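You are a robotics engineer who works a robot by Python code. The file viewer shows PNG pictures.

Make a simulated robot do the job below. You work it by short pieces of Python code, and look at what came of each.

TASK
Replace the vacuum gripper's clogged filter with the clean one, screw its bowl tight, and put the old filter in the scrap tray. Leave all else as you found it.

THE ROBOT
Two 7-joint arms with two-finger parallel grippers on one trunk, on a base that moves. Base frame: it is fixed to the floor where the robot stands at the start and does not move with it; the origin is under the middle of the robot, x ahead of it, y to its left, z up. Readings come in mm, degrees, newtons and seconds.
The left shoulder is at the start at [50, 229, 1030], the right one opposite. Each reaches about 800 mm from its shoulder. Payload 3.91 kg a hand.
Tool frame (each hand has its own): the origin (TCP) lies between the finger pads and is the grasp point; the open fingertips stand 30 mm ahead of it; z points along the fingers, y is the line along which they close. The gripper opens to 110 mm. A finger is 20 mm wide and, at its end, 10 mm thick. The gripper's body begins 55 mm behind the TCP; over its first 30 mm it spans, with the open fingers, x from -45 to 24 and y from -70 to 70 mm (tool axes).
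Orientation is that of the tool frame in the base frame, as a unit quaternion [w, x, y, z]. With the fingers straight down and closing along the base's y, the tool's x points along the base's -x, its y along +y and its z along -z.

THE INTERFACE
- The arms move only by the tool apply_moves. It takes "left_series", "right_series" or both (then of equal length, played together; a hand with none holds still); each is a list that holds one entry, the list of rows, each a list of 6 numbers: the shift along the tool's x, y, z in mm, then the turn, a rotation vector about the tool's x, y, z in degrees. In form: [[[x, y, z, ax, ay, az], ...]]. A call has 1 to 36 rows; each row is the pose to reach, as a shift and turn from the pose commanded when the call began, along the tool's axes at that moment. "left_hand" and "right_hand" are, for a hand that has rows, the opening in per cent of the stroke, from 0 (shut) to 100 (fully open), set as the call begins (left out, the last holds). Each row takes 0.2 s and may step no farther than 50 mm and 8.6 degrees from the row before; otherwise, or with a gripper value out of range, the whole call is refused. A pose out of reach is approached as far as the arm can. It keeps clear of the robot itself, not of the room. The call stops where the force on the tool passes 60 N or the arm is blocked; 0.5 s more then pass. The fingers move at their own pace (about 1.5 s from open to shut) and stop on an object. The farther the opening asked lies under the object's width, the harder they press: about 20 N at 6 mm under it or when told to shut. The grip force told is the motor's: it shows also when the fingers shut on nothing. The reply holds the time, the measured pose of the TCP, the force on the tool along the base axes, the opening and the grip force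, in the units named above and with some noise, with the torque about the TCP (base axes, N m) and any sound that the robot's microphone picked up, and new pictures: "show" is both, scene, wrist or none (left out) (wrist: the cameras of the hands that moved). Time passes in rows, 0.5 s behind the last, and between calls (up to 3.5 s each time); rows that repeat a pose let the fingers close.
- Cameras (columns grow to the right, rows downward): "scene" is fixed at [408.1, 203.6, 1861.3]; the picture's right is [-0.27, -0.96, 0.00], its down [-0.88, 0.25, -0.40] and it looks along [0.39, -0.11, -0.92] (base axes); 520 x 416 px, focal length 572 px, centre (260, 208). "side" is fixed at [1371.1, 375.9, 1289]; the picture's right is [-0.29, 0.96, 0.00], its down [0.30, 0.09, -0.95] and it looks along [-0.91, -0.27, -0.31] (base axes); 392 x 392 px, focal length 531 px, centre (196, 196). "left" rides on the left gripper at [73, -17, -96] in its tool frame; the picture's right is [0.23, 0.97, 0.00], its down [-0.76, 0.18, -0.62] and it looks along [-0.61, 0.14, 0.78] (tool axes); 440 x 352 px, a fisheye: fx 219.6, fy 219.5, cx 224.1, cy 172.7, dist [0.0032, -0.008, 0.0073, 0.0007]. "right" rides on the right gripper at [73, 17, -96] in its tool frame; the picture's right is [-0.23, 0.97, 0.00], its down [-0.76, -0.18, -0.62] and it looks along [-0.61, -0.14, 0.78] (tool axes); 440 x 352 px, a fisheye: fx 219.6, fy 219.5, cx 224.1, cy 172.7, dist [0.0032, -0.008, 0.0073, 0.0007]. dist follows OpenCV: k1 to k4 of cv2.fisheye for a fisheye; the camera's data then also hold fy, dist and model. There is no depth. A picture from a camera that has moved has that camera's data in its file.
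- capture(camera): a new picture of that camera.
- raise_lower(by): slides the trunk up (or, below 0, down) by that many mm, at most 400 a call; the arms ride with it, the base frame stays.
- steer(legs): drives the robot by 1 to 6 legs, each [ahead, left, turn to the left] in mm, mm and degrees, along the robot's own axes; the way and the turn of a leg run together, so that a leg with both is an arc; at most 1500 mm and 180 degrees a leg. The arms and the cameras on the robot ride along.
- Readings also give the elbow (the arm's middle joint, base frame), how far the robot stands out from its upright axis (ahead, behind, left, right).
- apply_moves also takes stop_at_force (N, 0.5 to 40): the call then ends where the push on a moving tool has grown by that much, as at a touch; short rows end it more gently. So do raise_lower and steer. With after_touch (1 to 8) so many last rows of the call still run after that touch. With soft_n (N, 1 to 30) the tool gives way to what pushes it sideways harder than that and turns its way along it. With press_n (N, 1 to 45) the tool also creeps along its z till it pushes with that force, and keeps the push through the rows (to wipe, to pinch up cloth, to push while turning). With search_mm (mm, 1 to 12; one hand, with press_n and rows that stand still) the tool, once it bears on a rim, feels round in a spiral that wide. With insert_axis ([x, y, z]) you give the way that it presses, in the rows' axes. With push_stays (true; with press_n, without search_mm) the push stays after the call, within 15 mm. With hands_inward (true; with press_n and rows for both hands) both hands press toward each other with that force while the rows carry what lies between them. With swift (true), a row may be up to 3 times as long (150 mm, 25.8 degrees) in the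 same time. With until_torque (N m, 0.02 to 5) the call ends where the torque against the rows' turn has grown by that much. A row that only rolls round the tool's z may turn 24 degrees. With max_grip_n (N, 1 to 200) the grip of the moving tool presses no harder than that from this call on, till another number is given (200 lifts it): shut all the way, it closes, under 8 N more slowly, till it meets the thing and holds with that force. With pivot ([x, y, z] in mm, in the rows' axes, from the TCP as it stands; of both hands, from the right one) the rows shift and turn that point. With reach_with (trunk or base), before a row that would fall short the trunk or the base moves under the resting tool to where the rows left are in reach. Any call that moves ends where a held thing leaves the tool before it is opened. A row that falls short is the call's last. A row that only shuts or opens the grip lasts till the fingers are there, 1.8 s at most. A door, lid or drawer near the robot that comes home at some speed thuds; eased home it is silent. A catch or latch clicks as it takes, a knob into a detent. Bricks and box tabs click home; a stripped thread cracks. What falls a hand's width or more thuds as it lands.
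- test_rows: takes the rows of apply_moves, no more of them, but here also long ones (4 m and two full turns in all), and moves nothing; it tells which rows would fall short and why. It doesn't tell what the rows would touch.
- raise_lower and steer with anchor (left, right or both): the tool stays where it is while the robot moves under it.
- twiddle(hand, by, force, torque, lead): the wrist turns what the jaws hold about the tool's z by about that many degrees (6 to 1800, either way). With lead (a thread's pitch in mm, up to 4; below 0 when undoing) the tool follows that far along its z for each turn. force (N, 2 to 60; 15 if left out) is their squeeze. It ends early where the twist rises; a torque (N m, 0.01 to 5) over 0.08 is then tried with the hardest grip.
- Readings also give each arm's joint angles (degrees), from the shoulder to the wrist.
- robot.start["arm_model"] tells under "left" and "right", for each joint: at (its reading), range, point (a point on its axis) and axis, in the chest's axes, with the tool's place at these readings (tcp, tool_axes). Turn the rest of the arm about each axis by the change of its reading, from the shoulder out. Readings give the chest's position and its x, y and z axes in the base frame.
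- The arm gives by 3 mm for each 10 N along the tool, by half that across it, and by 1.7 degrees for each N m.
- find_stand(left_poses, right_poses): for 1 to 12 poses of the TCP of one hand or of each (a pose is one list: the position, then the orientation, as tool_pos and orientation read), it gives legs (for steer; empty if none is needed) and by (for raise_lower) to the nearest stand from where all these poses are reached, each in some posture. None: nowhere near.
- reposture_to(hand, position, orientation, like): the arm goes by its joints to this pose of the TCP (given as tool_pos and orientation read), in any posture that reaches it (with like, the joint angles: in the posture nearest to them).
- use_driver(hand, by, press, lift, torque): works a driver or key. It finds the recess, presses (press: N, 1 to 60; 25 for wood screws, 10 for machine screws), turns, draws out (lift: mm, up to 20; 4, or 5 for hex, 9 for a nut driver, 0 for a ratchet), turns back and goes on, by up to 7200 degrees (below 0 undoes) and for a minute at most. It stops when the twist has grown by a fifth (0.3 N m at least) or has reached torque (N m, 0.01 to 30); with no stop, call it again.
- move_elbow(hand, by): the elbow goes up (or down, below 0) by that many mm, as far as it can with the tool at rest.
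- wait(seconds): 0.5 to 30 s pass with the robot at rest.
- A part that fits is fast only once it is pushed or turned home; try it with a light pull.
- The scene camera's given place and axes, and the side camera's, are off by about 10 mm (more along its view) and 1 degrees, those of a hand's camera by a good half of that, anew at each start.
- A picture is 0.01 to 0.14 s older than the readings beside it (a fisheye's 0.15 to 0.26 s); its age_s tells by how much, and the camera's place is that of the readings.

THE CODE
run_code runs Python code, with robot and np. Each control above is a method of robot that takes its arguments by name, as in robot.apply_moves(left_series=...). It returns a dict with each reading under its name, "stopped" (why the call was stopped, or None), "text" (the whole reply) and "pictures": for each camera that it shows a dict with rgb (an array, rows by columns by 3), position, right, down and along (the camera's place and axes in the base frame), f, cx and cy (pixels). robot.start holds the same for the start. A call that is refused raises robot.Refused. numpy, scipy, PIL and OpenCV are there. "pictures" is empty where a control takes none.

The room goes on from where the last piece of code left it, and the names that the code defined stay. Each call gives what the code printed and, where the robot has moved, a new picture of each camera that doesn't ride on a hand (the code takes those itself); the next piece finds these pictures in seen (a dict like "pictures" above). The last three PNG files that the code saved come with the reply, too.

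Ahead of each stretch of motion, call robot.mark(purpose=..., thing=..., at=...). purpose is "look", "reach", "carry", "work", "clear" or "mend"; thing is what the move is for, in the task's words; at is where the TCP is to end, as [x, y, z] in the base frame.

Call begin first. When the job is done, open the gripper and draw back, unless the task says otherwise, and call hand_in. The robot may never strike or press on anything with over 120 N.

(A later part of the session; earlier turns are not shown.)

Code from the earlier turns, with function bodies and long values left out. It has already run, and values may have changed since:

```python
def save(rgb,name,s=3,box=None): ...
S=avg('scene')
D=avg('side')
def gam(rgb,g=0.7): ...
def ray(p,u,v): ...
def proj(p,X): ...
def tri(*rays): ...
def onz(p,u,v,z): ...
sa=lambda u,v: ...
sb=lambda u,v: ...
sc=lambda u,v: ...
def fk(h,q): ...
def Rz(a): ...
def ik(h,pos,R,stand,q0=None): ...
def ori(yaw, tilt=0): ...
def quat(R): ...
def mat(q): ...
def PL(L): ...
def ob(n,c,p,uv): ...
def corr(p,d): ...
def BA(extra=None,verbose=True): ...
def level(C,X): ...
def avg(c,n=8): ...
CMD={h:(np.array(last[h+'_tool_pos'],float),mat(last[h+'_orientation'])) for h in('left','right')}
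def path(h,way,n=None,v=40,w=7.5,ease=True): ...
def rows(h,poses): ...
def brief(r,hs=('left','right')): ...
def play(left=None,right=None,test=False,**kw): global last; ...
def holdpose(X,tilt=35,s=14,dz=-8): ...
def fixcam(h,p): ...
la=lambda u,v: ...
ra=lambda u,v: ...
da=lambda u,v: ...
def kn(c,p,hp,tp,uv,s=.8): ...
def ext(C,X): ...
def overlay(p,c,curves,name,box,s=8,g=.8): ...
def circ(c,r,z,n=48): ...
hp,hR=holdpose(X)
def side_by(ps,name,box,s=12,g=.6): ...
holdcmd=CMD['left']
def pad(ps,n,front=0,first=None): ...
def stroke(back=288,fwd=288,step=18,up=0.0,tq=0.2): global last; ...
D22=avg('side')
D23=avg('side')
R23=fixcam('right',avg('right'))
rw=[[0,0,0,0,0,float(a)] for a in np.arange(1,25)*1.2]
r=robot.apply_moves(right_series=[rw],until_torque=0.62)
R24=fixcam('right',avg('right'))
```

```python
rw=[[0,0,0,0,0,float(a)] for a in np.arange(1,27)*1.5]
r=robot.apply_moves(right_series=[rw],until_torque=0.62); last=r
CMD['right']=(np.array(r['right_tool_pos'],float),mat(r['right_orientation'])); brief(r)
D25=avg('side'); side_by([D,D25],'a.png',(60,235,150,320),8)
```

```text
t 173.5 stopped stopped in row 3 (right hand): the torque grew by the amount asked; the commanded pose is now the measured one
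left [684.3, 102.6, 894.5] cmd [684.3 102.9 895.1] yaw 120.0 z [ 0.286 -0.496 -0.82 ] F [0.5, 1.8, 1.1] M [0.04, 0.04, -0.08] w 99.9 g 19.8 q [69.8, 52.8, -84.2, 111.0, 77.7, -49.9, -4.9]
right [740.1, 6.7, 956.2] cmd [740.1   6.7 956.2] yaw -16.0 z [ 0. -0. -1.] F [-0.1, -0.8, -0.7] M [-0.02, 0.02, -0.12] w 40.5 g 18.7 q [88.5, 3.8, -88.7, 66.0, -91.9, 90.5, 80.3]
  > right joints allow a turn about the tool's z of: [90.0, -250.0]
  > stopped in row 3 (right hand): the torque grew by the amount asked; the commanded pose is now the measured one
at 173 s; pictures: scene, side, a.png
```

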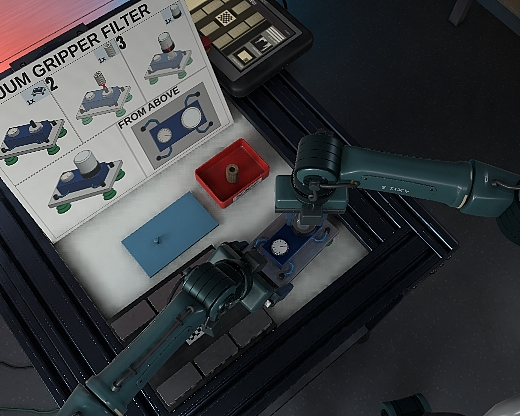

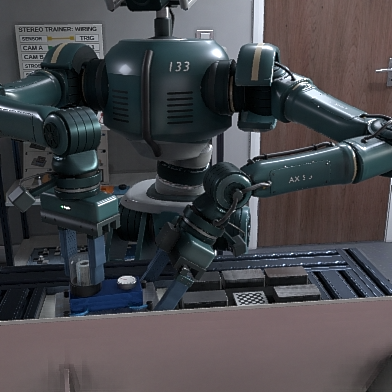

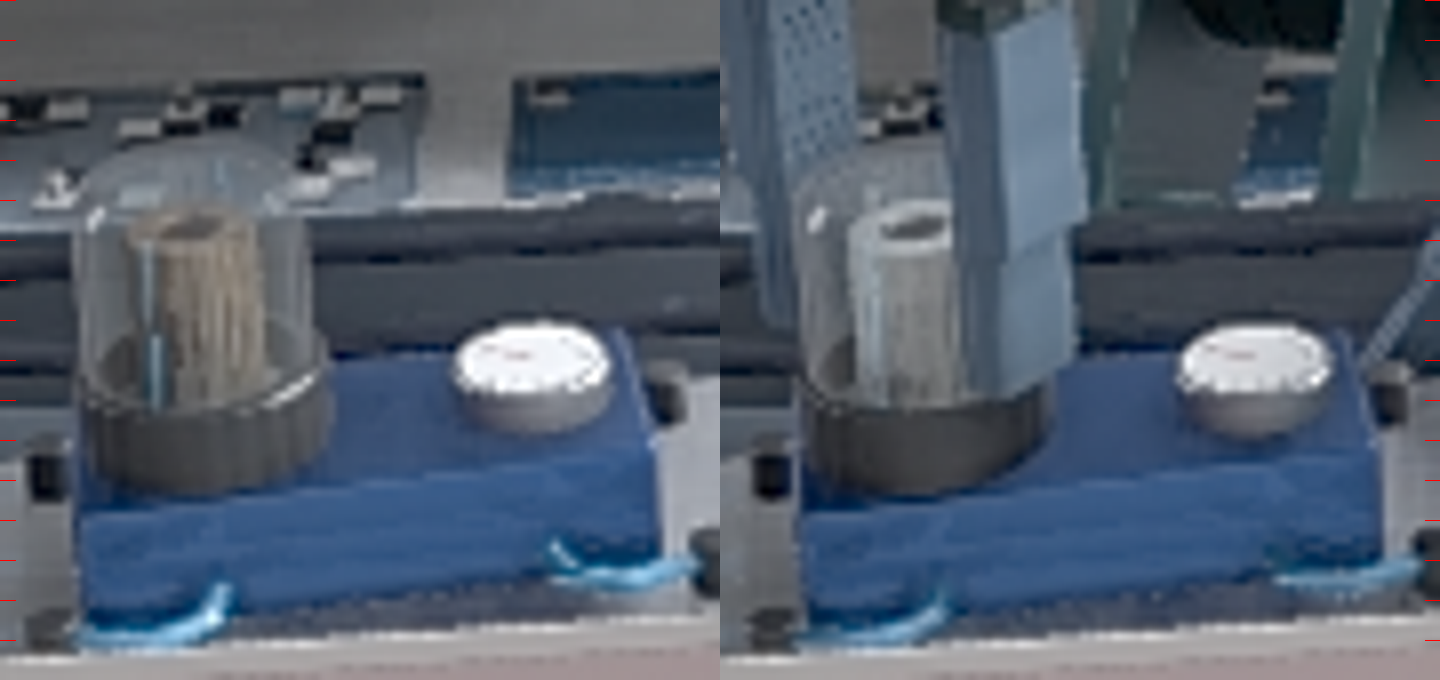

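```python
robot.mark(purpose='clear',thing="bowl and vacuum gripper",at=[650,-150,1090])
p0,Rr=CMD['right']
rp=[CMD['right']]*3+path('right',[(p0+[0,0,55],Rr),([650,-150,1090],ori(15))],v=32)
lp=[CMD['left']]*3+path('left',[(holdcmd[0]-40*hR[:,2]+[0,0,8],holdcmd[1]),([590,230,1070],ori(140,15))],v=32)
n=max(len(lp),len(rp)); lp=pad(lp,n); rp=pad(rp,n)
r=play(lp,rp,left_hand=100,right_hand=100)
Sf=avg('scene'); Df=avg('side')
side_by([S,Sf],'a.png',(110,120,350,310),3,.8); side_by([D,Df],'b.png',(55,240,165,325),7)
```

```text
t 177.6 stopped None
left [590.1, 227.3, 1070.7] cmd [ 590.  230. 1070.] yaw 139.9 z [ 0.2   -0.168 -0.965] F [0.0, 0.2, -0.4] M [0.0, 0.06, -0.01] w 110.2 g 0.1 q [92.2, 71.3, -71.1, 126.2, 99.6, -91.8, 14.1]
right [650.1, -151.5, 1090.1] cmd [ 650. -150. 1090.] yaw 15.4 z [ 0.  0. -1.] F [0.5, 0.5, -0.6] M [0.0, 0.02, -0.01] w 110.3 g 0.0 q [100.9, 36.2, -80.3, 104.5, -77.1, 103.2, 57.2]
  > left joints allow a turn about the tool's z of: [180.0, -150.0]
  > right joints allow a turn about the tool's z of: [120.0, -230.0]
at 178 s; pictures: scene, side, a.png, b.png
```

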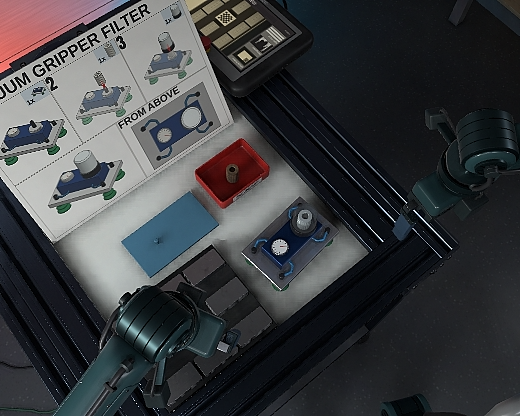

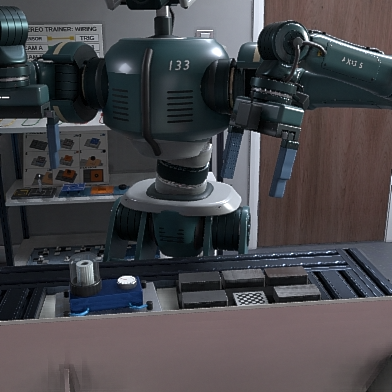

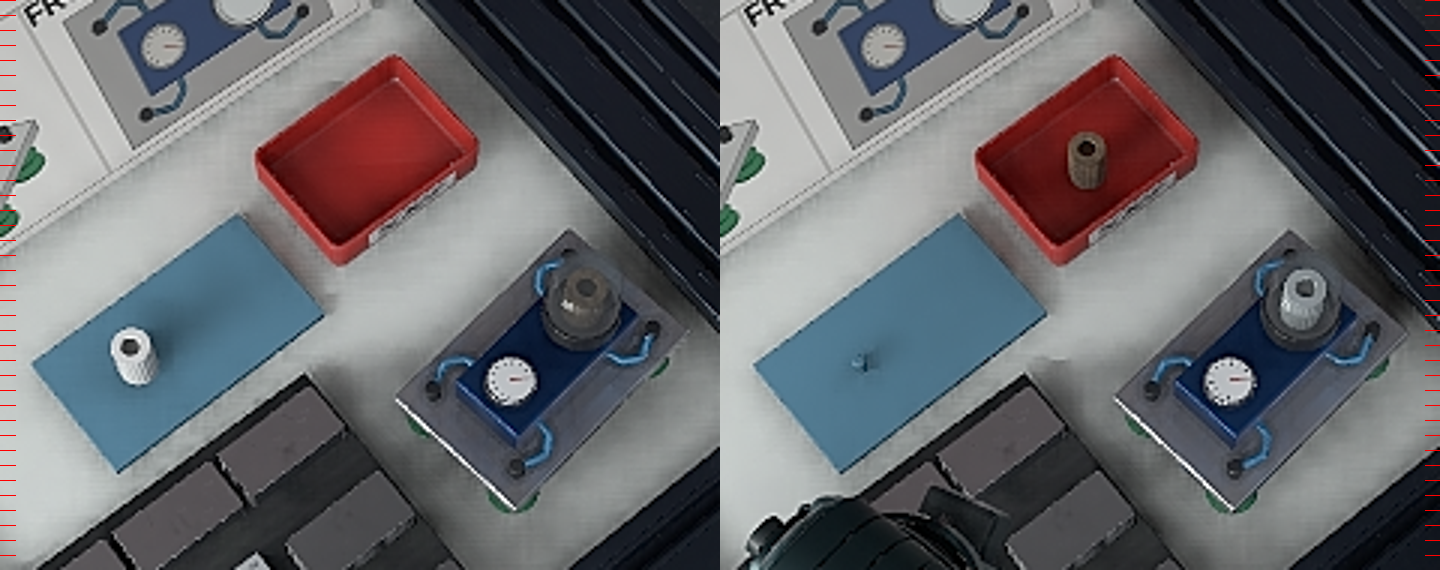

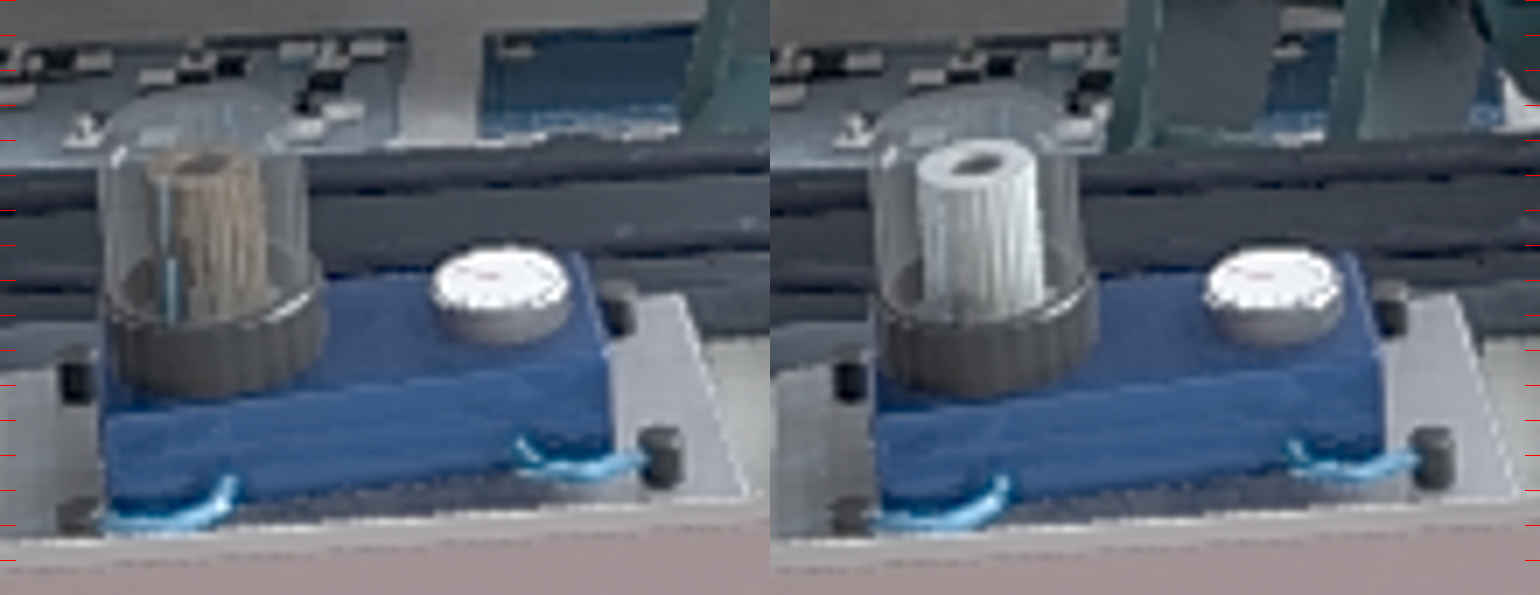

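Request:
hand_in()

```text
Handed in.
```

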